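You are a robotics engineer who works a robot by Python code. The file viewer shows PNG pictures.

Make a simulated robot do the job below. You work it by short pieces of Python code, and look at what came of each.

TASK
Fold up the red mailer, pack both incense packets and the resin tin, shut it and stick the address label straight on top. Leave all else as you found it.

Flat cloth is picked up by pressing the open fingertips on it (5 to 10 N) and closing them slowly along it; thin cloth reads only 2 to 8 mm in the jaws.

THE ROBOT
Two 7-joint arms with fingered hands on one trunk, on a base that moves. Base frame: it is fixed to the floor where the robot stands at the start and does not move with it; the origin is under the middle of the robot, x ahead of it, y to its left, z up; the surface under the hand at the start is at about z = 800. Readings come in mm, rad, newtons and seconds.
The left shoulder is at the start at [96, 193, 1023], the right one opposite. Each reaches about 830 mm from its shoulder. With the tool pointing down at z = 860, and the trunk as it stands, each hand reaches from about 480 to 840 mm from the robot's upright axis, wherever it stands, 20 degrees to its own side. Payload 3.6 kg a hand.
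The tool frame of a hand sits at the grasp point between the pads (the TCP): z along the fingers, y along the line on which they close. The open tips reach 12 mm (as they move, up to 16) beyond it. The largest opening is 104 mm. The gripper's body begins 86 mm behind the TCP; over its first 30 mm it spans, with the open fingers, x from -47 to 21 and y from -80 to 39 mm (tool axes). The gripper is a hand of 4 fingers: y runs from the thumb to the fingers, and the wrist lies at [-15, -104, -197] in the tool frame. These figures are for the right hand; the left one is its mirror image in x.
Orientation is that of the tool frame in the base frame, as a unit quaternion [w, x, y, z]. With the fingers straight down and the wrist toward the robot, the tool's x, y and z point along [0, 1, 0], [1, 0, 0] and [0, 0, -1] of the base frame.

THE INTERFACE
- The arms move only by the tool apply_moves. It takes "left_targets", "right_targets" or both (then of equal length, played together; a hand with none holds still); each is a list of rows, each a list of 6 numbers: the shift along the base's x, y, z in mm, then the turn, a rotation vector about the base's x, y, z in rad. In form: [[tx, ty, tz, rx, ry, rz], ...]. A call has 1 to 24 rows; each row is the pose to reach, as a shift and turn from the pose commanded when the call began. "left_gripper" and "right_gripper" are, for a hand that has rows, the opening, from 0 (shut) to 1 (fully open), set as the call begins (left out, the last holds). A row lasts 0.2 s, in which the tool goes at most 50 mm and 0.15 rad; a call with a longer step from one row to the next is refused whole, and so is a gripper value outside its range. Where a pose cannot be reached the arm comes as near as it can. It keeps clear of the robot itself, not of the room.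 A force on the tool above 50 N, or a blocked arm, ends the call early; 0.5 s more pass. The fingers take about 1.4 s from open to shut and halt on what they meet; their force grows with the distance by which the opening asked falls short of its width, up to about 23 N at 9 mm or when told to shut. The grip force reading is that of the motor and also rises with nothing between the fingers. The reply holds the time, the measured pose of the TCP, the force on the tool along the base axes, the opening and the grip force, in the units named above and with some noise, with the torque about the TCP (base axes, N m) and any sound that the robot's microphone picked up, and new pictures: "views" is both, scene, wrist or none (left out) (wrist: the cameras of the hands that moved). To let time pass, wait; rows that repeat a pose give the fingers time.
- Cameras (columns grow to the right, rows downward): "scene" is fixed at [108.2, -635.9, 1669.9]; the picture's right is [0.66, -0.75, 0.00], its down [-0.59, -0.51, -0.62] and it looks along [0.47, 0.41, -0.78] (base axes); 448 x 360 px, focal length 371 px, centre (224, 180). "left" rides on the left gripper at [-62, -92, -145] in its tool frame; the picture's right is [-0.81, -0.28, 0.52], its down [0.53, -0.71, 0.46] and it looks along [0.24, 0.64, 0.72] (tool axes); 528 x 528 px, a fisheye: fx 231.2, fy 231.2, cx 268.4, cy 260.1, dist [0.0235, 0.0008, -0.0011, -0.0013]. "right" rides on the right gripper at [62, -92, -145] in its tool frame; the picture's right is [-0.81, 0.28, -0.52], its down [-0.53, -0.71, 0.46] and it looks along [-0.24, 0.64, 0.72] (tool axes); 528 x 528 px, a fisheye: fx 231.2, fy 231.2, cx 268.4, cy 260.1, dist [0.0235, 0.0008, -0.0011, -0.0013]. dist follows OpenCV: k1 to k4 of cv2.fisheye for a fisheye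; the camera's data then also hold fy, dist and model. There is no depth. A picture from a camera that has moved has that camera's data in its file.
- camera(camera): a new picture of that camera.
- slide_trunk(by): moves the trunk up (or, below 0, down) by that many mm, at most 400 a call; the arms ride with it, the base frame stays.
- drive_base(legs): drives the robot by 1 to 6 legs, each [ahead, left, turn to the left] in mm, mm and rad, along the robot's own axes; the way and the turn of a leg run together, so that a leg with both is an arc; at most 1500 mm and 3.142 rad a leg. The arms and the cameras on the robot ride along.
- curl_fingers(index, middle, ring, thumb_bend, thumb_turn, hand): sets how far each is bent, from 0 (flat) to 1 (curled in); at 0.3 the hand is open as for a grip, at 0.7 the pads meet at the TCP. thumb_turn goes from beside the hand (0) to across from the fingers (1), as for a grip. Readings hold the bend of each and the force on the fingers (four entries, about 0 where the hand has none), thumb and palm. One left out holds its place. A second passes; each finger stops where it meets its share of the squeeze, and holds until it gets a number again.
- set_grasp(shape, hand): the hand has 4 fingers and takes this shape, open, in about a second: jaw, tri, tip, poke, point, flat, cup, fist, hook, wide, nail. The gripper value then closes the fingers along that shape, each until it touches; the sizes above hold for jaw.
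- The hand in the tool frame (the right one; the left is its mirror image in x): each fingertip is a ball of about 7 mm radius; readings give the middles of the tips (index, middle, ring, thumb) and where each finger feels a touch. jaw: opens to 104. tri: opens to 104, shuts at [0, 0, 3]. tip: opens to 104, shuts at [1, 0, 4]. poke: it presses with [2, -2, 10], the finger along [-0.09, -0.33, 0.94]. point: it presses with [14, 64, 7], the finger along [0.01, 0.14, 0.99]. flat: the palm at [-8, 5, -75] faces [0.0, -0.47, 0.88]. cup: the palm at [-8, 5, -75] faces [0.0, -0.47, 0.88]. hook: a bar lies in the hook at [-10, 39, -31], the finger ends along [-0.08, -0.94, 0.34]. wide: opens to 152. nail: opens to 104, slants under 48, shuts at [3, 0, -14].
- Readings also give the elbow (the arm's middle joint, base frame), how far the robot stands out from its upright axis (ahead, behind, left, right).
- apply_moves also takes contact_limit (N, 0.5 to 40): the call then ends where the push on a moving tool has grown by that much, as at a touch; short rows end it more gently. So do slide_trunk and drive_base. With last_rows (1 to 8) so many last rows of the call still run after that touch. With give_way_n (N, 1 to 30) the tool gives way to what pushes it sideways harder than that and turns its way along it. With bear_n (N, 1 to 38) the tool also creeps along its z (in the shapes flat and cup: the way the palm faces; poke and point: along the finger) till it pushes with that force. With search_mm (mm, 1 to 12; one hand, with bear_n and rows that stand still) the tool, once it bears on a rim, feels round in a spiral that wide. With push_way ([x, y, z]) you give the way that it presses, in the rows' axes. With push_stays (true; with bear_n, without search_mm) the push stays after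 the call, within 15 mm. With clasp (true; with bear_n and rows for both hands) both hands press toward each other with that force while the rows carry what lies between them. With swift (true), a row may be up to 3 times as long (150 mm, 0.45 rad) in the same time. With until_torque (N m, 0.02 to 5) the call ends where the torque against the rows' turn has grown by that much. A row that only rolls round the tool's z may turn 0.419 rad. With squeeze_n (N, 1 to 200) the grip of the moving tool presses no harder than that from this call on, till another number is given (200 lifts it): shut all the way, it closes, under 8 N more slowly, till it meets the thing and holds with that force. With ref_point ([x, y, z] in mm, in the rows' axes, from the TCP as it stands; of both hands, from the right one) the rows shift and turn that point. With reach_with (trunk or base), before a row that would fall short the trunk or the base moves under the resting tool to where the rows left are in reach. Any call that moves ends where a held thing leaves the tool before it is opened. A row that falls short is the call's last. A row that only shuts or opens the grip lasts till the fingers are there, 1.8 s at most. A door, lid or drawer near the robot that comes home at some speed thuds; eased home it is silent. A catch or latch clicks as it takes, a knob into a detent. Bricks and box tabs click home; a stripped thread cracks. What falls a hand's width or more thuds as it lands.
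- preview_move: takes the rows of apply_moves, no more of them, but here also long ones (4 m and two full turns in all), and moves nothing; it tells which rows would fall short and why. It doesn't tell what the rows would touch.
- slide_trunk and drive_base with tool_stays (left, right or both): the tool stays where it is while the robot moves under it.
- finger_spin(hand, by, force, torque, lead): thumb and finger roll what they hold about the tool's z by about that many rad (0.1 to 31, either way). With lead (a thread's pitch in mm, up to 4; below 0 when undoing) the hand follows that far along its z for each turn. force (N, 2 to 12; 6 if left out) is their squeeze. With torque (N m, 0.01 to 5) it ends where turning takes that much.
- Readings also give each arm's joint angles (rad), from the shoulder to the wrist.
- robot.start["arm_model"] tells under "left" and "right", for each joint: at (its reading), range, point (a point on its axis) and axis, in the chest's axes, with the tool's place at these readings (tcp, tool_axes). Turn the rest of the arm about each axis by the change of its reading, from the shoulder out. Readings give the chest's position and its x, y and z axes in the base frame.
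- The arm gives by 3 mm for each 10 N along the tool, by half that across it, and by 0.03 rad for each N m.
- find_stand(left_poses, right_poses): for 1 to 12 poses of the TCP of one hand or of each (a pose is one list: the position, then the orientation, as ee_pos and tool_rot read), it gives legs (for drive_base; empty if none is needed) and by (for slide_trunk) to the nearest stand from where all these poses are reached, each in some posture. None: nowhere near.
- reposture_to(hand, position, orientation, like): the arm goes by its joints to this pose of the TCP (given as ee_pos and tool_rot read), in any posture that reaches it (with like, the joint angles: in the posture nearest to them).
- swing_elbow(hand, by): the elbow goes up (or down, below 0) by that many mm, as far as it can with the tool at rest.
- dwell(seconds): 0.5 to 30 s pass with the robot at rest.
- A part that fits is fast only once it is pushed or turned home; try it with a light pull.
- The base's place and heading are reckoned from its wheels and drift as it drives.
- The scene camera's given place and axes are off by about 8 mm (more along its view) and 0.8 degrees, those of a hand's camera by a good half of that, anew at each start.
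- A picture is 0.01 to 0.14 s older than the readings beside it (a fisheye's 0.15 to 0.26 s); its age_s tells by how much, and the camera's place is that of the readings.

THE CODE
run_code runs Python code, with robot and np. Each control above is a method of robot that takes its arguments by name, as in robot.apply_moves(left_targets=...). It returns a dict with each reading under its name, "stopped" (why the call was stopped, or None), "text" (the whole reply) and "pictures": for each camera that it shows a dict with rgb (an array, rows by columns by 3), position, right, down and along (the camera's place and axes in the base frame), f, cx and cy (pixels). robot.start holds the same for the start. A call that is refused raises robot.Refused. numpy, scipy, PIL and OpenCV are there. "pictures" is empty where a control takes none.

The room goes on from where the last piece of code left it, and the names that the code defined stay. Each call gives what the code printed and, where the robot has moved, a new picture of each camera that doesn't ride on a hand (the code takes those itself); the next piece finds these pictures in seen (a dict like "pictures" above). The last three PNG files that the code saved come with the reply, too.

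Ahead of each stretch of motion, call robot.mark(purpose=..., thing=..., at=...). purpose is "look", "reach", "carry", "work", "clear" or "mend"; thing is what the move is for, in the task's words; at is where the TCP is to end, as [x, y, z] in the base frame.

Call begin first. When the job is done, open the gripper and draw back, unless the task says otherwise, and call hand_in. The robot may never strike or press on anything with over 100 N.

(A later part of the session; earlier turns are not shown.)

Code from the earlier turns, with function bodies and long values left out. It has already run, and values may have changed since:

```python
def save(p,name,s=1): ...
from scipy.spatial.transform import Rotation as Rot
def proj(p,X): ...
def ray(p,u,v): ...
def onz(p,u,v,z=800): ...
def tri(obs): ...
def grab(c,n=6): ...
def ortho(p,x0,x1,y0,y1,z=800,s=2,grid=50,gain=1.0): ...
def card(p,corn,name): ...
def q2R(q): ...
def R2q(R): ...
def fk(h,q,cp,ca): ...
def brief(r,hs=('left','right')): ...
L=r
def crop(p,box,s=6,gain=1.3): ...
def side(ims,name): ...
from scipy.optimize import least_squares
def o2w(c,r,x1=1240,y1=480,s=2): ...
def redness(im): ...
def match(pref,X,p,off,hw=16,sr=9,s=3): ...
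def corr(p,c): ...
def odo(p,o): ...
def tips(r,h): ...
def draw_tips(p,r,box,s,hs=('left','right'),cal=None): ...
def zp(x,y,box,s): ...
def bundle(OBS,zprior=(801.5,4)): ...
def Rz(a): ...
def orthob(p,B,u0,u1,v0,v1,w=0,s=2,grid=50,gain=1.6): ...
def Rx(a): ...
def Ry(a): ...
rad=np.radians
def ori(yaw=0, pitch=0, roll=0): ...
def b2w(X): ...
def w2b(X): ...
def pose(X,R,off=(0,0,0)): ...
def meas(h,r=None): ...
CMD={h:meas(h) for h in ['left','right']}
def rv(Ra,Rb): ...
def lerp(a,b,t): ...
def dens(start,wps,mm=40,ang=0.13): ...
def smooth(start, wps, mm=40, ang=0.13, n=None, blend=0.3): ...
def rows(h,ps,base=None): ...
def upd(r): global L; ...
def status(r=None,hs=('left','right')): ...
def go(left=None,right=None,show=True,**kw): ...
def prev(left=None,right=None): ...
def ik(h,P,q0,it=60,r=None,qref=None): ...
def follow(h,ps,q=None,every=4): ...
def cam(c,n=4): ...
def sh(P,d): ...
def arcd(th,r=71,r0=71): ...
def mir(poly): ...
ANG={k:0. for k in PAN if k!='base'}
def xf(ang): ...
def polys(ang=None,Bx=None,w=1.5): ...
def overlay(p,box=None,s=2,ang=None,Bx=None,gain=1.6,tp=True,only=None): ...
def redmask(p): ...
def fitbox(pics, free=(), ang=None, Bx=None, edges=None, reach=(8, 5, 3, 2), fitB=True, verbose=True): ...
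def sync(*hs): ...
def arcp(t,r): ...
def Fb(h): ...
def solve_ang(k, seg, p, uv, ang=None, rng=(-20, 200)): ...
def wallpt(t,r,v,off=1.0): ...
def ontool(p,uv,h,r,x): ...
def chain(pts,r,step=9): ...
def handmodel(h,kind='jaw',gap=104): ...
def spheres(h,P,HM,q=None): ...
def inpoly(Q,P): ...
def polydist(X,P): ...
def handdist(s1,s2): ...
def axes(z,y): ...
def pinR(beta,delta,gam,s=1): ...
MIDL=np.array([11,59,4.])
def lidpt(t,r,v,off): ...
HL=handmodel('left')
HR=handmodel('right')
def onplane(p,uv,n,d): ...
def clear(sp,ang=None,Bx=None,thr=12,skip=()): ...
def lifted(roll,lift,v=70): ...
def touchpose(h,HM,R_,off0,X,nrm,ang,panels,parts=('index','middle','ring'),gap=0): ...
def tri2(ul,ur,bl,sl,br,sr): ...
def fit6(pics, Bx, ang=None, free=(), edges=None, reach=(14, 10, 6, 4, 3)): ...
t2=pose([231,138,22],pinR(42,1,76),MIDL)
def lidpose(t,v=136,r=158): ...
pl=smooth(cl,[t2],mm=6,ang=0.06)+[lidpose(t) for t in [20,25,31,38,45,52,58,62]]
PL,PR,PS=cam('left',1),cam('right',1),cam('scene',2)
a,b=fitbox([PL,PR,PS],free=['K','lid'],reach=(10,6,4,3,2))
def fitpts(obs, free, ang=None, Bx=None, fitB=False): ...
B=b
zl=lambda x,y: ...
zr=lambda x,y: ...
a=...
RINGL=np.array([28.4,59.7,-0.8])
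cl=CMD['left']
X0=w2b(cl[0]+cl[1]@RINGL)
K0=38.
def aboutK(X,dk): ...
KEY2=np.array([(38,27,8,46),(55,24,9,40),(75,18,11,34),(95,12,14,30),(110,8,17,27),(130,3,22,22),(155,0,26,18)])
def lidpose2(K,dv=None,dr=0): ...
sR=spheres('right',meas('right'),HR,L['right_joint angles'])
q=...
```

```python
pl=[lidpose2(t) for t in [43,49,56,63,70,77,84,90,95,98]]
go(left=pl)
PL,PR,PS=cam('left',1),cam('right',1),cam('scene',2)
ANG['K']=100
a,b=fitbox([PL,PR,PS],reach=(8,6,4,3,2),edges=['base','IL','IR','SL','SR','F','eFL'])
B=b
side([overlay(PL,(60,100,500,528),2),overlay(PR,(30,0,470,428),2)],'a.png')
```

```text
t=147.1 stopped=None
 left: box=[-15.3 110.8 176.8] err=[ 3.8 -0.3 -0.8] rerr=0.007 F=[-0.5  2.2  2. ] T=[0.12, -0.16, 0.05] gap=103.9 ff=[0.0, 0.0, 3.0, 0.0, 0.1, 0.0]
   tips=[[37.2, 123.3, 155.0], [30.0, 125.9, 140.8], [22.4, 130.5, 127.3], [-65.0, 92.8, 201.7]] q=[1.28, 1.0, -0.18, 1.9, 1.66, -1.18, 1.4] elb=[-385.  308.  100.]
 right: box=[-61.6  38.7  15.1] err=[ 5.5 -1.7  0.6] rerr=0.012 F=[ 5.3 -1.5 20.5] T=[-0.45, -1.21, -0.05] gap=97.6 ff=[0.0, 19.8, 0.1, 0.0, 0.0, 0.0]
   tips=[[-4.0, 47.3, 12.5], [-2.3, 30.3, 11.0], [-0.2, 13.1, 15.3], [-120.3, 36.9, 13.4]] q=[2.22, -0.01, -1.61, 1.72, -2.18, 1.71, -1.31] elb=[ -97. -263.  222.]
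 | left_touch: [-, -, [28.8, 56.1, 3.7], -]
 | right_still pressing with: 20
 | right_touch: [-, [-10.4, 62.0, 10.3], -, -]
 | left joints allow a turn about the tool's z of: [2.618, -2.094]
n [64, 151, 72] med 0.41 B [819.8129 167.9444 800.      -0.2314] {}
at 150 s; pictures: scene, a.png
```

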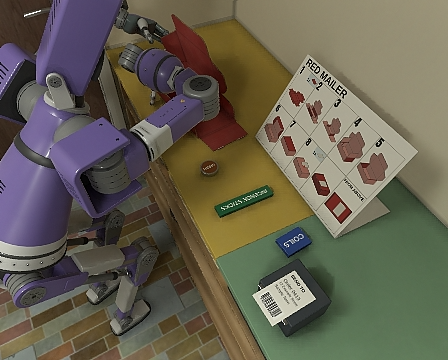

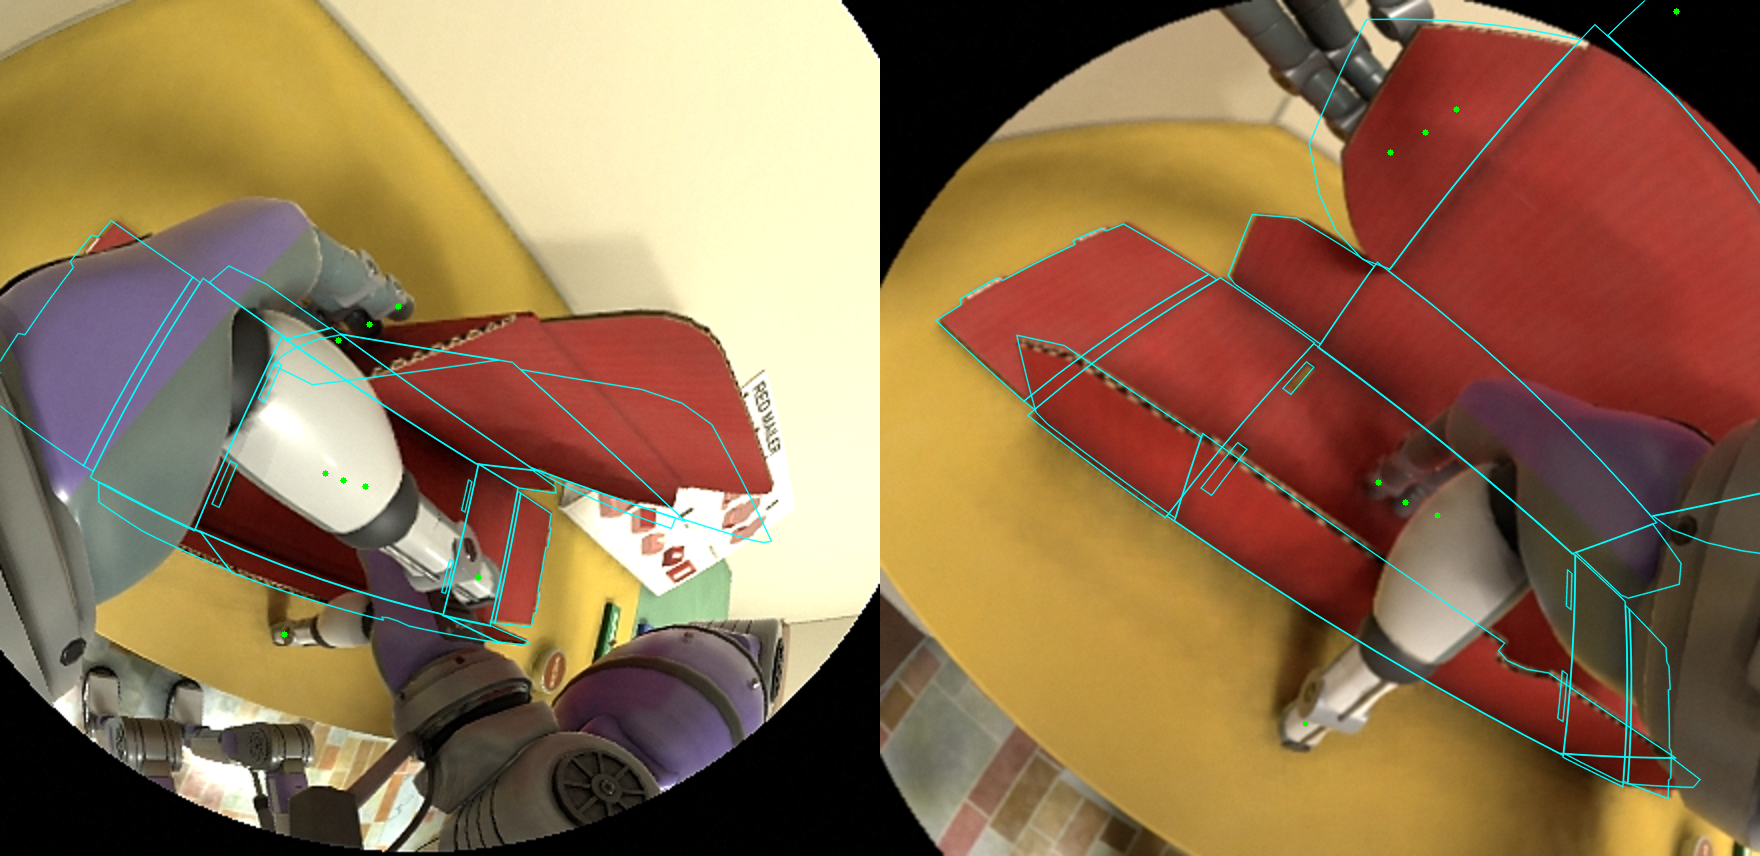

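```python
zl=lambda x,y: zp(x,y,(60,100),2); zr=lambda x,y: zp(x-880,y,(30,0),2)
a,_=fitpts([(PR,'dL',(263,167),zr(1420,28)),(PL,'lid',(293.5,106),zl(533,313)),(PR,'lid',(286,106),zr(1588,45)),(PR,'eKL',(127.5,183),zr(1253,215)),(PL,'lid',(293.5,-106),zl(678,488))],['K','lid','dL'])
ANG.update(a); sync('left')
KEY3=np.array([(100,10,16,30),(112,6,24,28),(125,3,30,26),(145,0,36,22),(160,0,38,20)])
def lidpose3(K,v=92,r=148,lid=3):
    be,de,ga=[np.interp(K,KEY3[:,0],KEY3[:,i]) for i in (1,2,3)]
    t=K+lid/2
    return touchpose('left',HL,pinR(be,de,ga),MIDL,lidpt(t,r,v,0),lidpt(t,0,0,1)-lidpt(t,0,0,0),dict(ANG,K=K,lid=lid),['lid'])
q=np.array(L['left_joint angles']); sR=spheres('right',meas('right'),HR,L['right_joint angles'])
for t in [103,110,113,125,135,145,152]:
    P=lidpose3(t); q,e,er,pts=ik('left',P,q); A=dict(ANG,K=t,lid=3,dL=30); sp=spheres('left',P,HL,q)
    print(t,q.round(2),round(e),'tip',w2b(P[0]+P[1]@MIDL).round(0),'elb',w2b(pts[3]).round(0),clear(sp,A),'| R:',clear({k:v for k,v in sR.items() if k in('forearm','wrist','cam','flange','palm')},A),handdist(sp,sR))
sL=spheres('left',lidpose3(113),HL); A=dict(ANG,K=113,lid=3,dL=30)
c=meas('right')
pr=smooth(c,[pose([-88,30,62],ori(0,3)),pose([-125,10,100],ori(3,10)),pose([-165,-90,130],ori(8,15)),pose([-150,-200,150],ori(10,15))],mm=30)
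q=np.array(L['right_joint angles'])
for P in pr:
    q,e,er,pts=ik('right',P,q); sp=spheres('right',P,HR,q); print(q.round(2),round(e),'elb',w2b(pts[3]).round(0),clear(sp,A),handdist(sp,sL))
print(clear(sp,dict(ANG,K=147,lid=3)),clear(sp,dict(ANG,K=130,lid=3)))
```

```text
{'K': 95.8, 'lid': 10.3, 'dL': 57.3}  [-0.1  0.1 -0.4 -0.3 -2.1 -2.4  1.6 -1.6  7.6  1.9]
103 [ 1.47  0.91 -0.34  1.85  1.57 -1.23  1.45] 0 tip [ 57.  92. 150.] elb [-342.  299.  108.] middle-lid:11 ring-lid:0 ring-dL:0 palm-dL:-3 | R:  (58, 'thumb', 'flange')
110 [ 1.46  0.94 -0.34  1.9   1.58 -1.26  1.4 ] 0 tip [ 40.  92. 147.] elb [-351.  305.  113.] middle-lid:12 ring-lid:0 ring-dL:1 palm-dL:5 | R:  (38, 'thumb', 'flange')
113 [ 1.46  0.96 -0.33  1.92  1.59 -1.27  1.37] 0 tip [ 32.  92. 145.] elb [-356.  308.  115.] middle-lid:12 ring-lid:0 ring-dL:1 palm-dL:10 | R:  (30, 'thumb', 'flange')
125 [ 1.38  1.04 -0.29  2.02  1.61 -1.28  1.3 ] 0 tip [  3.  92. 133.] elb [-380.  318.  119.] middle-lid:12 ring-lid:0 ring-dL:0 thumb-tuck:4 thenar-tuck:0 | R: wrist-tuck:8 forearm-lid:9 forearm-tuck:-39 (3, 'thumb', 'flange')
135 [ 1.27  1.11 -0.23  2.09  1.64 -1.23  1.23] 0 tip [-18.  92. 118.] elb [-405.  325.  121.] middle-lid:12 ring-lid:0 ring-dL:0 thumb-tuck:-6 thenar-tuck:0 | R: palm-lid:-10 palm-tuck:7 flange-lid:-4 flange-tuck:-20 wrist-tuck:-25 forearm-lid:7 forearm-tuck:-46 (-5, 'thumb', 'flange')
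145 [ 1.14  1.17 -0.17  2.16  1.65 -1.17  1.16] 0 tip [-37.  92. 100.] elb [-430.  331.  126.] middle-lid:12 ring-lid:0 ring-dL:0 thumb-tuck:-7 | R: palm-lid:4 palm-tuck:8 flange-lid:-8 flange-tuck:-13 wrist-tuck:-1 cam-tuck:-7 forearm-tuck:2 (-4, 'thumb', 'cam')
152 [ 1.    1.22 -0.1   2.21  1.65 -1.1   1.12] 0 tip [-49.  92.  86.] elb [-450.  334.  130.] middle-lid:11 ring-lid:0 ring-dL:0 thumb-tuck:-2 | R:  (-7, 'thenar', 'cam')
[ 2.26 -0.01 -1.58  1.78 -2.16  1.79 -1.26] 0 elb [-100. -259.  237.]  (39, 'palm', 'thumb')
[ 2.3  -0.02 -1.55  1.85 -2.14  1.86 -1.21] 0 elb [-101. -258.  249.]  (30, 'palm', 'thumb')
[ 2.34 -0.02 -1.52  1.94 -2.12  1.93 -1.16] 0 elb [-103. -257.  262.]  (28, 'palm', 'thumb')
[ 2.37 -0.01 -1.5   2.05 -2.11  1.99 -1.11] 0 elb [-103. -262.  272.]  (43, 'index', 'thumb')
[ 2.42  0.04 -1.5   2.17 -2.06  2.01 -1.06] 0 elb [-103. -276.  288.]  (65, 'index', 'thumb')
[ 2.47  0.09 -1.5   2.28 -2.01  2.01 -1.  ] 0 elb [-104. -292.  306.]  (88, 'index', 'thumb')
[ 2.52  0.15 -1.48  2.39 -1.97  2.01 -0.97] 0 elb [-105. -311.  318.]  (112, 'index', 'thumb')
[ 2.55  0.22 -1.46  2.49 -1.93  2.   -0.95] 0 elb [-106. -335.  328.]  (135, 'index', 'thumb')
[ 2.56  0.29 -1.42  2.51 -1.88  2.01 -1.01] 12 elb [-107. -356.  330.]  (158, 'index', 'thumb')
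[ 2.55  0.37 -1.36  2.51 -1.85  2.01 -1.1 ] 25 elb [-108. -382.  327.]  (182, 'index', 'thumb')
[ 2.52  0.47 -1.29  2.51 -1.82  2.01 -1.22] 36 elb [-111. -413.  318.]  (206, 'index', 'thumb')
[ 2.47  0.59 -1.19  2.51 -1.8   2.01 -1.36] 45 elb [-117. -449.  303.]  (231, 'index', 'thumb')
at 150 s; pictures: none, as the robot has not moved
```

```python
KEY3=np.array([(100,10,16,30),(112,6,19,24),(125,3,20,16),(145,0,21,5),(160,0,21,0)])
q=np.array(L['left_joint angles']); sR=spheres('right',meas('right'),HR,L['right_joint angles'])
for t in [103,112,125,135,145,152]:
    P=lidpose3(t,94); q,e,er,pts=ik('left',P,q); A=dict(ANG,K=t,lid=4,dL=30); sp=spheres('left',P,HL,q)
    print(t,q.round(2),round(e),'tip',w2b(P[0]+P[1]@MIDL).round(0),'elb',w2b(pts[3]).round(0),clear(sp,A),handdist(sp,sR))
sL=spheres('left',lidpose3(112,94),HL); A=dict(ANG,K=112,lid=4,dL=30)
c=meas('right')
pr=smooth(c,[pose([-74,25,55],ori(3,0)),pose([-92,-15,95],ori(10,5)),pose([-80,-130,105],ori(25,5)),pose([-55,-215,110],ori(35,8))],mm=30)
q=np.array(L['right_joint angles'])
for P in pr:
    q,e,er,pts=ik('right',P,q); sp=spheres('right',P,HR,q); print(q.round(2),round(e),'elb',w2b(pts[3]).round(0),clear(sp,A),handdist(sp,sL))
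print(clear(sp,dict(ANG,K=147,lid=3)),'|',clear(sp,dict(ANG,K=130,lid=3)))
prev(right=pr)
```

```text
103 [ 1.45  0.91 -0.32  1.85  1.58 -1.21  1.43] 0 tip [ 57.  94. 150.] elb [-346.  299.  104.] ring-lid:1 ring-dL:2 palm-dL:0 (58, 'thumb', 'flange')
112 [ 1.35  0.96 -0.25  1.91  1.65 -1.19  1.3 ] 0 tip [ 34.  94. 145.] elb [-369.  307.  100.] ring-lid:1 ring-dL:1 palm-dL:9 (33, 'thumb', 'flange')
125 [ 1.12  1.02 -0.1   1.99  1.77 -1.1   1.07] 0 tip [  3.  94. 133.] elb [-410.  313.   89.] ring-lid:1 ring-dL:1 (11, 'thumb', 'flange')
135 [ 0.93  1.03  0.02  2.03  1.84 -1.06  0.89] 0 tip [-18.  94. 119.] elb [-439.  312.   78.] ring-lid:1 ring-dL:2 (2, 'thumb', 'cam')
145 [ 0.76  0.99  0.14  2.05  1.9  -1.05  0.7 ] 0 tip [-37.  94. 101.] elb [-462.  303.   61.] ring-lid:1 ring-dL:1 thumb-tuck:5 (13, 'thumb', 'cam')
152 [ 0.66  0.96  0.2   2.06  1.91 -1.05  0.61] 0 tip [-48.  94.  87.] elb [-477.  295.   48.] ring-lid:1 ring-dL:1 thumb-tuck:-3 (20, 'index', 'palm')
[ 2.26  0.02 -1.57  1.78 -2.14  1.76 -1.31] 0 elb [ -97. -269.  237.]  (37, 'palm', 'thumb')
[ 2.3   0.06 -1.53  1.87 -2.12  1.79 -1.31] 0 elb [ -95. -282.  250.]  (35, 'palm', 'thumb')
[ 2.33  0.12 -1.51  1.99 -2.11  1.8  -1.32] 0 elb [ -93. -302.  261.]  (44, 'palm', 'thumb')
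[ 2.35  0.22 -1.48  2.11 -2.1   1.79 -1.36] 0 elb [ -91. -332.  267.]  (63, 'palm', 'thumb')
[ 2.35  0.33 -1.47  2.21 -2.1   1.75 -1.43] 0 elb [ -92. -367.  268.]  (88, 'palm', 'thumb')
[ 2.35  0.45 -1.45  2.29 -2.09  1.7  -1.52] 0 elb [ -97. -405.  266.]  (114, 'palm', 'thumb')
[ 2.34  0.58 -1.43  2.36 -2.08  1.63 -1.62] 0 elb [-107. -444.  262.]  (141, 'palm', 'thumb')
[ 2.33  0.72 -1.41  2.41 -2.06  1.55 -1.74] 0 elb [-122. -483.  257.] ring-dR:10 (167, 'palm', 'thumb')
[ 2.31  0.86 -1.38  2.44 -2.04  1.45 -1.87] 0 elb [-143. -521.  251.] middle-dR:9 ring-dR:3 (193, 'index', 'thumb')
[ 2.3   0.99 -1.36  2.45 -2.01  1.35 -2.02] 0 elb [-170. -555.  244.] middle-dR:2 ring-dR:9 (219, 'index', 'thumb')
[ 2.28  1.13 -1.35  2.45 -1.96  1.24 -2.18] 0 elb [-199. -584.  239.]  (244, 'index', 'thumb')
 | index-dR:6
every row is in reach
right fingertips at the last pose, as now bent (base frame): [[767.0, -4.0, 903.0], [776.0, -19.0, 902.0], [782.0, -34.0, 906.0], [662.0, -52.0, 892.0]]
at 152 s; pictures: scene
```

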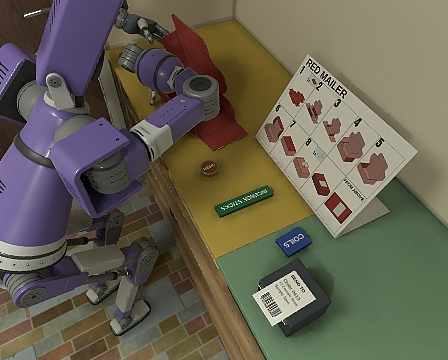

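```python
sync('left'); cl=CMD['left']
pl=smooth(cl,[lidpose3(104,103),lidpose3(107,94),lidpose3(112,94)],mm=8)
robot.mark(purpose='work',thing='back wall of the red mailer',at=pl[-1][0].tolist())
go(left=pl)
PL,PR,PS=cam('left',1),cam('right',1),cam('scene',2)
ANG.update(K=108,lid=8,dL=30)
a,b=fitbox([PL,PR,PS],reach=(8,6,4,3,2),edges=['base','IL','IR','SL','SR','F','eFL'])
side([overlay(PL,(60,100,500,528),2,Bx=b),overlay(PR,(30,0,470,428),2,Bx=b)],'a.png')
```

```text
t=154.7 stopped=None
 left: box=[-18.9  80.8 178.5] err=[-3.2 -1.4  2.2] rerr=0.007 F=[-0.8 -0.3 -0.2] T=[0.01, -0.01, 0.03] gap=103.6 ff=[0.1, 0.0, 0.1, 0.1, 0.0, 0.0]
   tips=[[36.3, 88.4, 161.7], [30.6, 92.9, 147.3], [25.3, 100.3, 133.0], [-72.3, 67.1, 198.1]] q=[1.34, 0.95, -0.23, 1.92, 1.65, -1.2, 1.3] elb=[-366.  304.   99.]
 right: box=[-60.8  39.7  14.8] err=[ 5.4 -1.5  0.3] rerr=0.012 F=[ 5.6 -2.3 20. ] T=[-0.48, -1.22, -0.04] gap=98.0 ff=[0.0, 19.9, 0.0, 0.0, 0.0, 0.1]
   tips=[[-3.2, 48.1, 12.2], [-1.6, 31.1, 10.7], [0.4, 13.9, 15.0], [-119.5, 38.1, 13.1]] q=[2.22, -0.01, -1.61, 1.72, -2.18, 1.72, -1.31] elb=[ -97. -262.  222.]
 | right_still pressing with: 20
 | right_touch: [-, [-9.4, 61.7, 11.0], -, -]
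 | left joints allow a turn about the tool's z of: [2.618, -2.094]
n [70, 157, 70] med 0.41 B [819.7025 167.6352 800.      -0.2316] {}
at 155 s; pictures: scene, a.png
```

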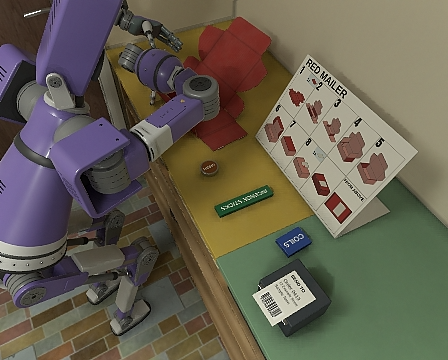

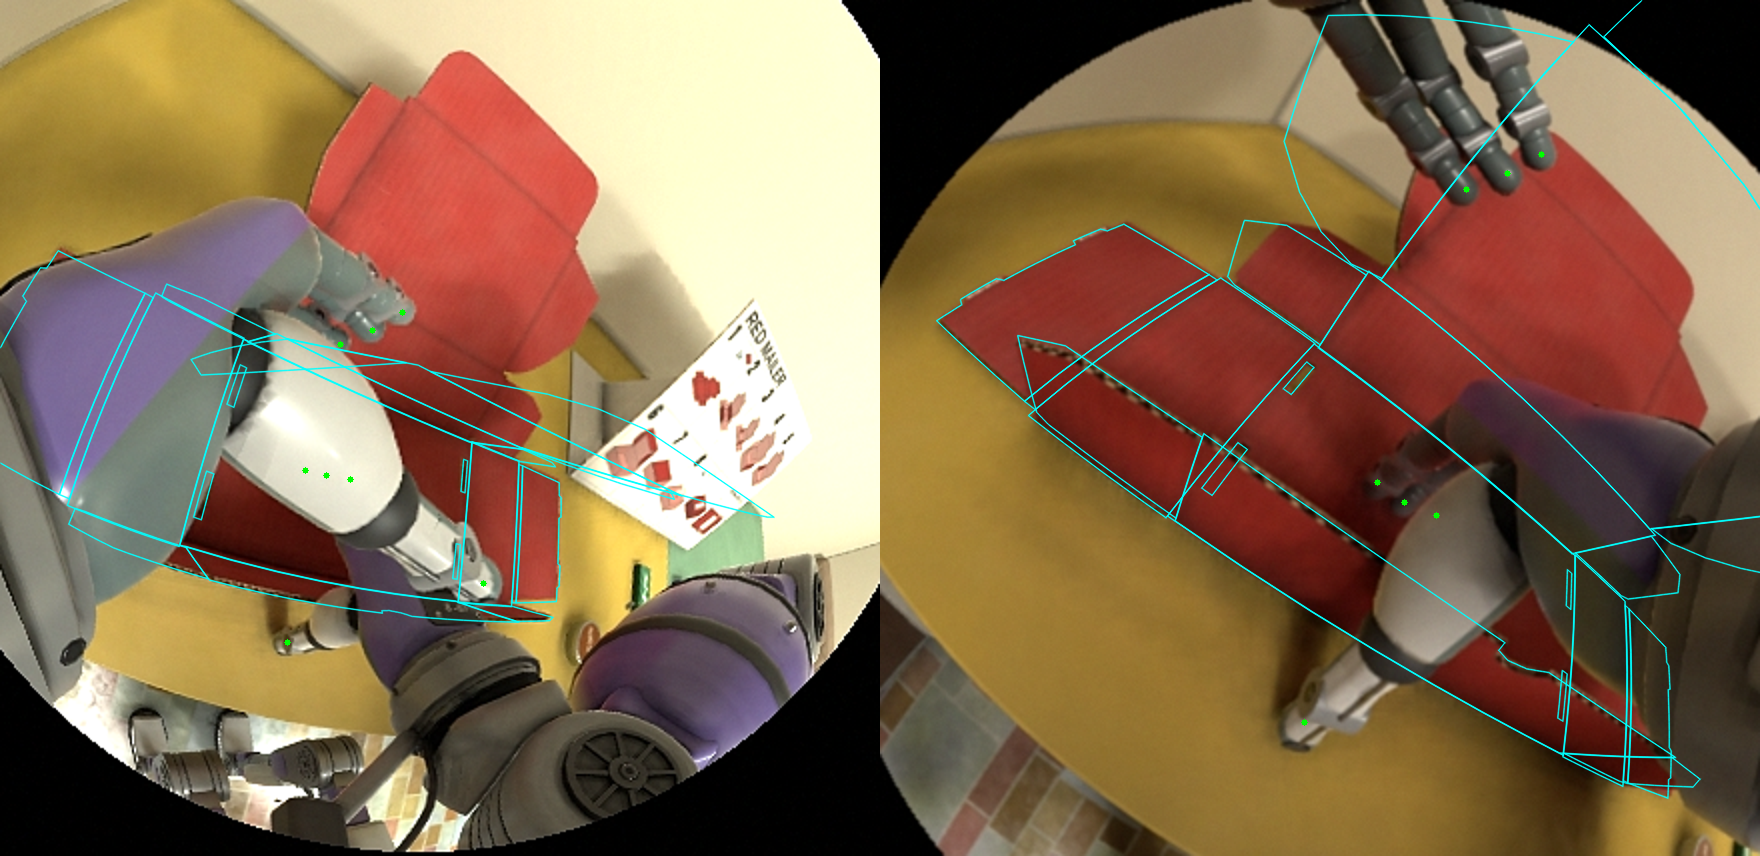

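```python
B=b; PL,PR,PS=cam('left',2),cam('right',2),cam('scene',2)
a,_=fitpts([(PL,'dL',(263,167),zl(371,84)),(PL,'lid',(293.5,106),zl(411,96)),(PL,'lid',(293.5,-106),zl(578,243)),(PL,'dR',(263,-167),zl(598,298)),(PR,'dR',(263,-167),zr(1708,408)),(PR,'eKL',(127.5,183),zr(1275,228)),(PL,'eKR',(127.5,-183),zl(541,420))],['K','lid','dL'],dict(ANG,K=45,lid=0,dL=50))
ANG.update(a)
side([overlay(PL,(60,100,500,528),2),overlay(PR,(30,0,470,428),2)],'a.png')
```

```text
{'K': 37.4, 'lid': 6.4, 'dL': 55.7}  [-0.2  0.5 -0.6 -1.6  1.3 -1.2  0.4 -0.2 -1.5 -0.   2.1 -1.5 -0.5 -2.1]
at 155 s; pictures: a.png
```

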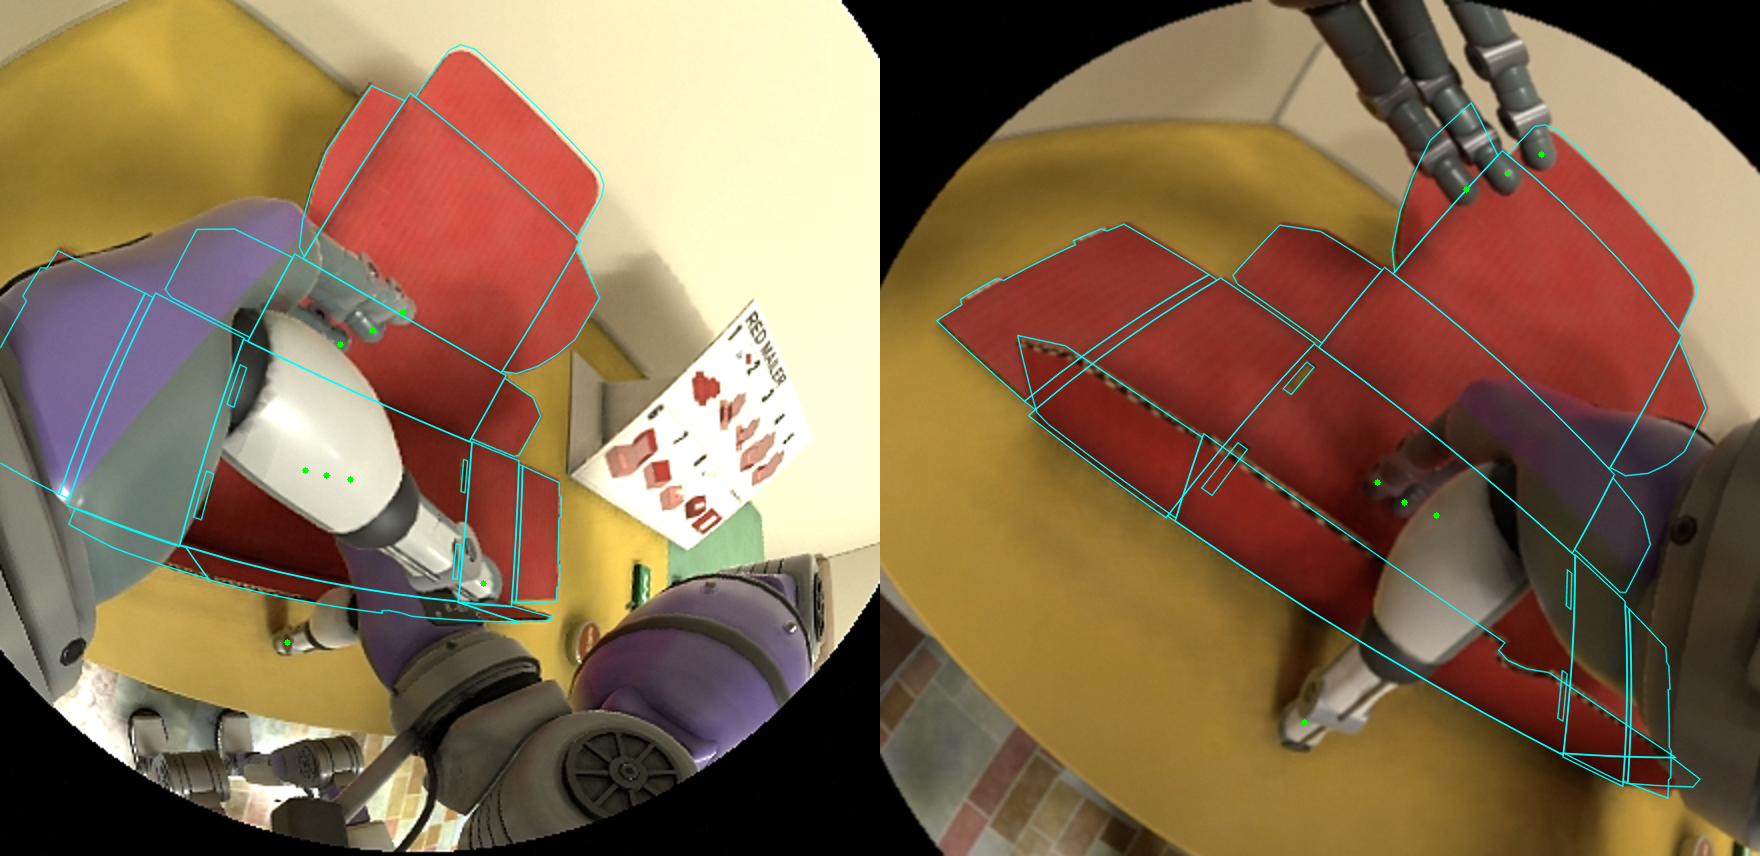

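```python
robot.mark(purpose='mend',thing='lid of the red mailer: get the fingers behind it',at=b2w([150,80,110]).tolist())
upd(robot.curl_fingers(thumb_turn=0.05,hand='left')); print(L['left_fingertips'],L['left_bend']); sync('left')
```

```text
[[-5.0, 57.9, 3.4], [11.1, 58.7, 3.3], [27.8, 60.3, 0.5], [-71.4, -55.0, -22.3]] [0.3, 0.3, 0.3, 0.3, 0.48]
at 157 s; pictures: scene
```

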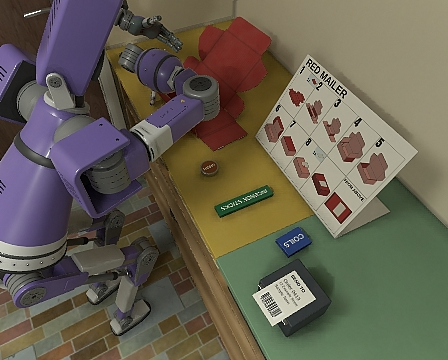

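```python
r=robot.camera(camera='right'); print([k for k in r if k!='text'][:8], r.get('left_fingertips'), r.get('left_bend'))
if 'left_fingertips' in r: upd(r)
save(r['pictures']['right'],'right.png',1.5); save(robot.camera(camera='left')['pictures']['left'],'left.png',1.5)
```

```text
['stopped', 'taken', 'pictures'] None None
at 157 s; pictures: right.png, left.png
```

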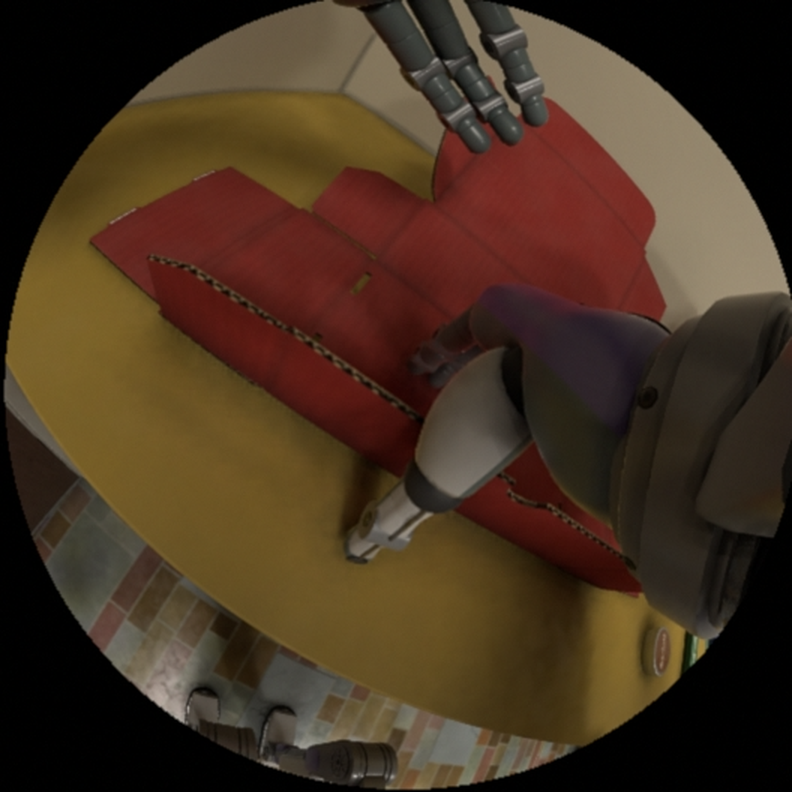

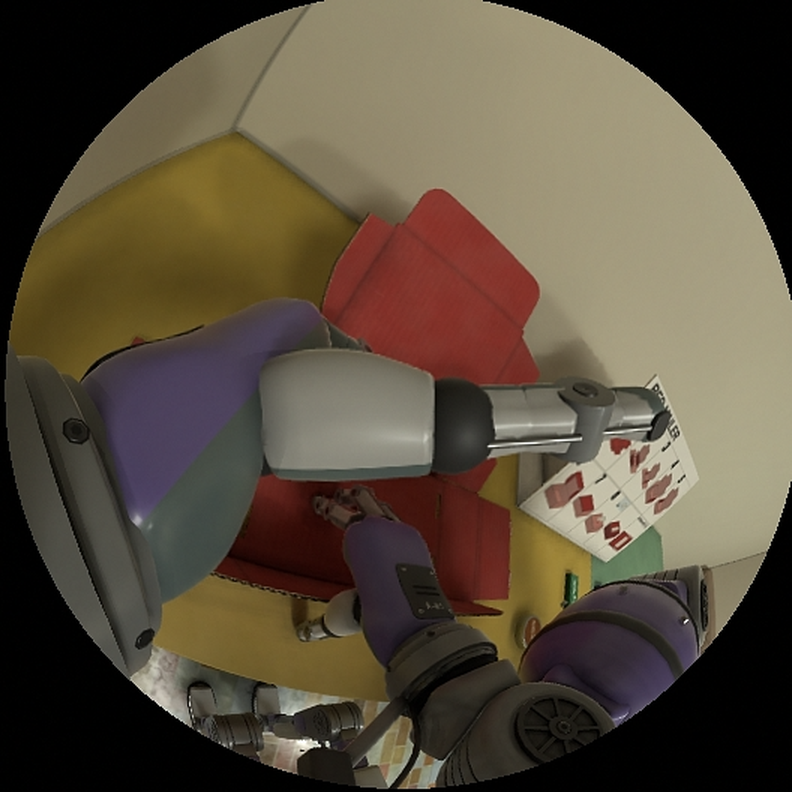

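```python
PLn=cam('left',1); print(proj(PLn,tips(L,'left')[3])*1.5)
HLa=dict(HL); th_=np.array([-71.4,-55,-22.3]); b_=np.array([-3,-33,-93.])
HLa['thenar']=np.array(chain([b_,b_+(th_-b_)*0.42],13)); HLa['thumb']=np.array(chain([b_+(th_-b_)*0.42,th_],8.5))
KEY4=np.array([(37,22,6,50),(55,14,6,48),(75,4,8,46),(95,-2,10,44),(112,0,18,40),(125,0,26,35),(145,0,34,28),(160,0,38,25)])
def lidpose4(K,v=86,r=135,lid=8,gap=0):
    be,de,ga=[np.interp(K,KEY4[:,0],KEY4[:,i]) for i in (1,2,3)]
    t=K+lid/2
    return touchpose('left',HL,pinR(be,de,ga),MIDL,lidpt(t,r,v,0),lidpt(t,0,0,1)-lidpt(t,0,0,0),dict(ANG,K=K,lid=lid),['lid'],gap=gap)
sR=spheres('right',meas('right'),HR,L['right_joint angles'])
Pin=lidpose4(37,lid=6,gap=10); Pout=(Pin[0]-Pin[1][:,2]*72,Pin[1])
Xo=w2b(Pout[0]+Pout[1]@MIDL); print(Xo)
pl=smooth(CMD['left'],[pose([60,165,150],pinR(15,15,35),MIDL),pose([128,185,105],pinR(20,8,48),MIDL),sh(Pout,[0,12,0]),Pin],mm=25)
q=np.array(L['left_joint angles'])
for P in pl:
    q,e,er,pts=ik('left',P,q); sp=spheres('left',P,HLa,q); print(q.round(2),round(e),'tip',w2b(P[0]+P[1]@MIDL).round(0),'elb',w2b(pts[3]).round(0),clear(sp),handdist(sp,sR))
for t in [45,60,70,80,90,100,110,125,135,145,152]:
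    P=lidpose4(t); q,e,er,pts=ik('left',P,q); A=dict(ANG,K=t,lid=8); sp=spheres('left',P,HLa,q)
    print(t,q.round(2),round(e),'tip',w2b(P[0]+P[1]@MIDL).round(0),'elb',w2b(pts[3]).round(0),clear(sp,A),'|R',clear({k:v for k,v in sR.items() if k in('forearm','wrist','cam','flange','palm')},A) if t<126 else '',handdist(sp,sR))
```

```text
[606.7899 472.1497]
[174.8752 152.3915  67.1587]
[ 1.37  0.96 -0.24  1.85  1.65 -1.23  1.35] 0 tip [ 42. 117. 147.] elb [-366.  307.  104.]  forearm-handle:43 (87, 'ring', 'palm')
[ 1.41  0.96 -0.25  1.79  1.64 -1.25  1.4 ] 0 tip [ 51. 138. 148.] elb [-362.  309.  110.]  forearm-handle:33 (107, 'ring', 'palm')
[ 1.46  0.95 -0.28  1.71  1.62 -1.27  1.45] 0 tip [ 62. 157. 145.] elb [-355.  307.  114.]  forearm-handle:28 (124, 'forearm', 'cam')
[ 1.51  0.92 -0.32  1.62  1.6  -1.29  1.49] 0 tip [ 78. 169. 137.] elb [-342.  303.  116.]  forearm-handle:29 (124, 'forearm', 'cam')
[ 1.55  0.88 -0.35  1.52  1.59 -1.31  1.52] 0 tip [ 95. 176. 127.] elb [-327.  296.  117.]  forearm-handle:36 (123, 'forearm', 'cam')
[ 1.6   0.83 -0.39  1.42  1.57 -1.32  1.53] 0 tip [112. 180. 115.] elb [-311.  287.  118.]  (120, 'forearm', 'cam')
[ 1.64  0.78 -0.42  1.32  1.55 -1.32  1.54] 0 tip [130. 180. 102.] elb [-296.  277.  119.]  (117, 'forearm', 'cam')
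[ 1.66  0.72 -0.44  1.23  1.53 -1.31  1.54] 0 tip [148. 176.  89.] elb [-282.  267.  119.]  (113, 'forearm', 'cam')
[ 1.68  0.67 -0.46  1.17  1.51 -1.28  1.53] 0 tip [164. 167.  76.] elb [-270.  256.  117.]  (105, 'forearm', 'cam')
[ 1.69  0.63 -0.48  1.14  1.48 -1.25  1.55] 0 tip [178. 150.  68.] elb [-260.  246.  114.]  (95, 'forearm', 'cam')
[ 1.69  0.59 -0.5   1.15  1.45 -1.22  1.58] 0 tip [187. 130.  64.] elb [-253.  237.  112.]  (84, 'forearm', 'cam')
[ 1.69  0.56 -0.53  1.16  1.42 -1.19  1.62] 0 tip [194. 108.  62.] elb [-246.  228.  109.]  (72, 'forearm', 'cam')
[ 1.7   0.52 -0.55  1.17  1.39 -1.17  1.66] 0 tip [202.  86.  60.] elb [-239.  219.  108.] index-lid:11 index-dL:11 palm-dL:9 (62, 'forearm', 'cam')
45 [ 1.71  0.57 -0.52  1.25  1.44 -1.24  1.65] 0 tip [180.  86.  89.] elb [-248.  232.  113.] index-lid:0 index-dL:0 middle-lid:10 middle-dL:10 ring-lid:3 ring-dL:3 palm-dL:6 |R  (65, 'forearm', 'cam')
60 [ 1.72  0.62 -0.49  1.29  1.54 -1.33  1.55] 0 tip [151.  86. 114.] elb [-255.  243.  120.] index-lid:3 index-dL:3 middle-lid:9 middle-dL:9 ring-lid:0 ring-dL:0 palm-dL:9 |R  (75, 'forearm', 'cam')
70 [ 1.73  0.64 -0.47  1.31  1.6  -1.41  1.48] 0 tip [130.  86. 126.] elb [-259.  249.  125.] index-lid:8 index-dL:8 middle-lid:9 middle-dL:11 ring-lid:0 ring-dL:0 |R  (82, 'forearm', 'cam')
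80 [ 1.72  0.67 -0.45  1.34  1.65 -1.46  1.43] 0 tip [109.  86. 133.] elb [-266.  256.  127.] middle-lid:11 ring-lid:0 ring-dL:1 thumb-tuck:-2 |R  (87, 'forearm', 'cam')
90 [ 1.7   0.71 -0.43  1.4   1.69 -1.5   1.41] 0 tip [ 88.  86. 137.] elb [-276.  264.  125.] ring-lid:0 ring-dL:2 thumb-tuck:1 |R  (91, 'forearm', 'cam')
100 [ 1.65  0.76 -0.41  1.53  1.7  -1.5   1.43] 0 tip [ 65.  86. 138.] elb [-292.  276.  121.] ring-lid:0 ring-dL:2 |R  (82, 'ring', 'palm')
110 [ 1.58  0.84 -0.38  1.7   1.67 -1.46  1.46] 0 tip [ 42.  86. 134.] elb [-316.  289.  117.] ring-lid:0 ring-dL:2 |R  (63, 'ring', 'palm')
125 [ 1.46  0.95 -0.34  1.92  1.63 -1.4   1.41] 0 tip [  8.  86. 121.] elb [-353.  307.  114.] ring-lid:0 ring-dL:3 |R palm-lid:9 flange-tuck:8 wrist-tuck:-8 forearm-lid:6 forearm-tuck:-55 (39, 'ring', 'palm')
135 [ 1.34  1.02 -0.28  2.04  1.61 -1.33  1.36] 0 tip [-12.  86. 108.] elb [-381.  316.  112.] ring-lid:0 ring-dL:4 |R  (24, 'middle', 'palm')
145 [ 1.21  1.09 -0.22  2.14  1.59 -1.25  1.28] 0 tip [-30.  86.  90.] elb [-410.  323.  112.] ring-lid:0 ring-dL:3 |R  (-2, 'thumb', 'wrist')
152 [ 1.11  1.13 -0.18  2.19  1.57 -1.2   1.24] 0 tip [-40.  86.  76.] elb [-428.  326.  113.] middle-lid:12 ring-lid:0 ring-dL:3 |R  (-14, 'thumb', 'flange')
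at 157 s; pictures: none, as the robot has not moved
```

```python
go(left=pl)
print(L['left_fingertips'],L['left_bend'])
th_=np.array(L['left_fingertips'][3])
HLa['thenar']=np.array(chain([b_,b_+(th_-b_)*0.42],13)); HLa['thumb']=np.array(chain([b_+(th_-b_)*0.42,th_],8.5))
q=np.array(L['left_joint angles'])
for t in [45,52,60,70,80,90,100,110]:
    P=lidpose4(t); q,e,er,pts=ik('left',P,q); A=dict(ANG,K=t,lid=8); sp=spheres('left',P,HLa,q); print(t,round(e),clear(sp,A))
PL,PR=cam('left',1),cam('right',1)
side([overlay(PL,(60,100,500,528),2),overlay(PR,(30,0,470,428),2)],'a.png')
```

```text
t=160.6 stopped=None
 left: box=[176.6  73.6 111.8] err=[ 0.8 -0.3 -0.7] rerr=0.008 F=[-0.4 -0.6  0.1] T=[0.0, -0.02, -0.01] gap=140.3 ff=[0.0, 0.0, 0.0, 0.0, 0.1, 0.1]
   tips=[[213.9, 89.8, 70.1], [202.3, 86.5, 59.3], [189.8, 85.7, 47.9], [210.8, 155.8, 211.8]] q=[1.7, 0.53, -0.56, 1.18, 1.39, -1.16, 1.66] elb=[-240.  220.  106.]
 right: box=[-60.7  40.1  14.6] err=[ 5.5 -1.4  0.1] rerr=0.012 F=[ 5.2 -1.5 19.2] T=[-0.44, -1.2, -0.02] gap=97.8 ff=[0.0, 19.6, 0.0, 0.0, 0.0, 0.0]
   tips=[[-3.1, 48.5, 12.0], [-1.5, 31.6, 10.5], [0.5, 14.3, 14.8], [-119.4, 38.5, 12.9]] q=[2.22, -0.01, -1.61, 1.72, -2.18, 1.72, -1.31] elb=[ -97. -261.  222.]
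 | right_still pressing with: 20
 | right_touch: [-, [-9.9, 62.2, 10.8], -, -]
 | left joints allow a turn about the tool's z of: [1.92, -0.698]
[[-5.0, 57.9, 3.4], [11.1, 58.7, 3.3], [27.8, 60.3, 0.5], [-107.2, -31.9, -73.6]] [0.3, 0.3, 0.3, 0.29, 0.06]
45 0 index-lid:0 index-dL:0 middle-lid:10 middle-dL:10 ring-lid:3 ring-dL:3 palm-dL:6
52 0 index-lid:0 index-dL:0 middle-lid:8 middle-dL:8 ring-lid:1 ring-dL:1 palm-dL:7
60 0 index-lid:3 index-dL:3 middle-lid:9 middle-dL:9 ring-lid:0 ring-dL:0 palm-dL:9
70 0 index-lid:8 index-dL:8 middle-lid:9 middle-dL:11 ring-lid:0 ring-dL:0
80 0 middle-lid:11 ring-lid:0 ring-dL:1
90 0 ring-lid:0 ring-dL:2
100 0 ring-lid:0 ring-dL:2
110 0 ring-lid:0 ring-dL:2
at 161 s; pictures: scene, a.png
```

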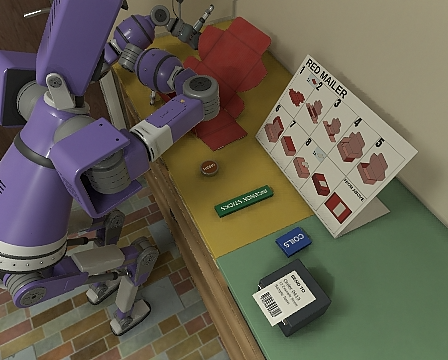

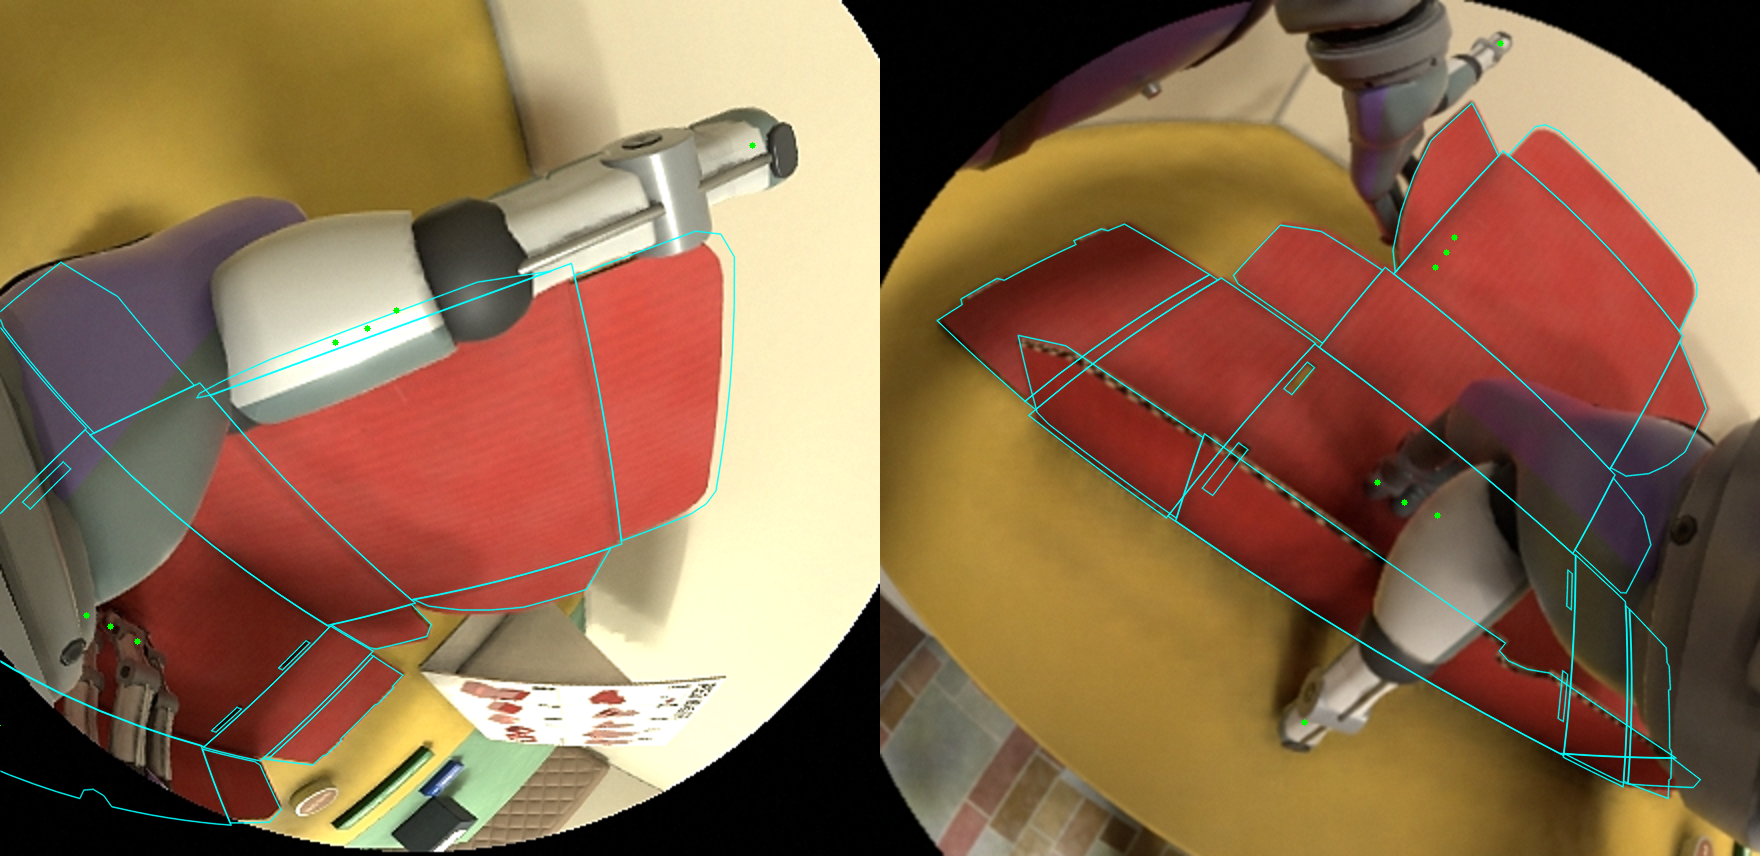

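```python
sync('left')
pl=[lidpose4(t) for t in [40,47,55,64,73,82,91,99,106,111]]
pl=dens(CMD['left'],pl,mm=45,ang=0.14)
robot.mark(purpose='work',thing='back wall of the red mailer',at=pl[-1][0].tolist())
go(left=pl)
PL,PR=cam('left',1),cam('right',1); ANG.update(K=110,lid=9)
side([overlay(PL,(60,100,500,528),2),overlay(PR,(30,0,470,428),2)],'a.png')
```

```text
t=163.2 stopped=None
 left: box=[ -0.6  74.5 177.6] err=[-1.3 -1.6 -1. ] rerr=0.002 F=[ 1.4 -0.1  0.7] T=[-0.01, -0.08, -0.05] gap=140.4 ff=[0.0, 0.0, 1.4, 0.0, 0.0, 0.1]
   tips=[[47.6, 80.9, 145.7], [38.2, 85.0, 133.3], [29.8, 92.4, 121.9], [41.9, 113.3, 298.5]] q=[1.57, 0.84, -0.36, 1.72, 1.66, -1.46, 1.47] elb=[-316.  291.  114.]
 right: box=[-60.4  40.1  14.5] err=[ 5.8 -1.4  0. ] rerr=0.012 F=[ 4.9 -1.1 19.6] T=[-0.45, -1.2, -0.01] gap=97.4 ff=[0.0, 19.5, 0.0, 0.0, 0.0, 0.0]
   tips=[[-2.8, 48.5, 11.9], [-1.1, 31.6, 10.3], [0.8, 14.3, 14.7], [-119.1, 38.5, 12.8]] q=[2.22, -0.01, -1.61, 1.72, -2.18, 1.72, -1.31] elb=[ -97. -261.  222.]
 | left_touch: [-, -, [32.6, 59.1, 0.2], -]
 | right_still pressing with: 20
 | right_touch: [-, [-10.2, 61.1, 11.8], -, -]
 | left joints allow a turn about the tool's z of: [2.618, -1.571]
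at 165 s; pictures: scene, a.png
```

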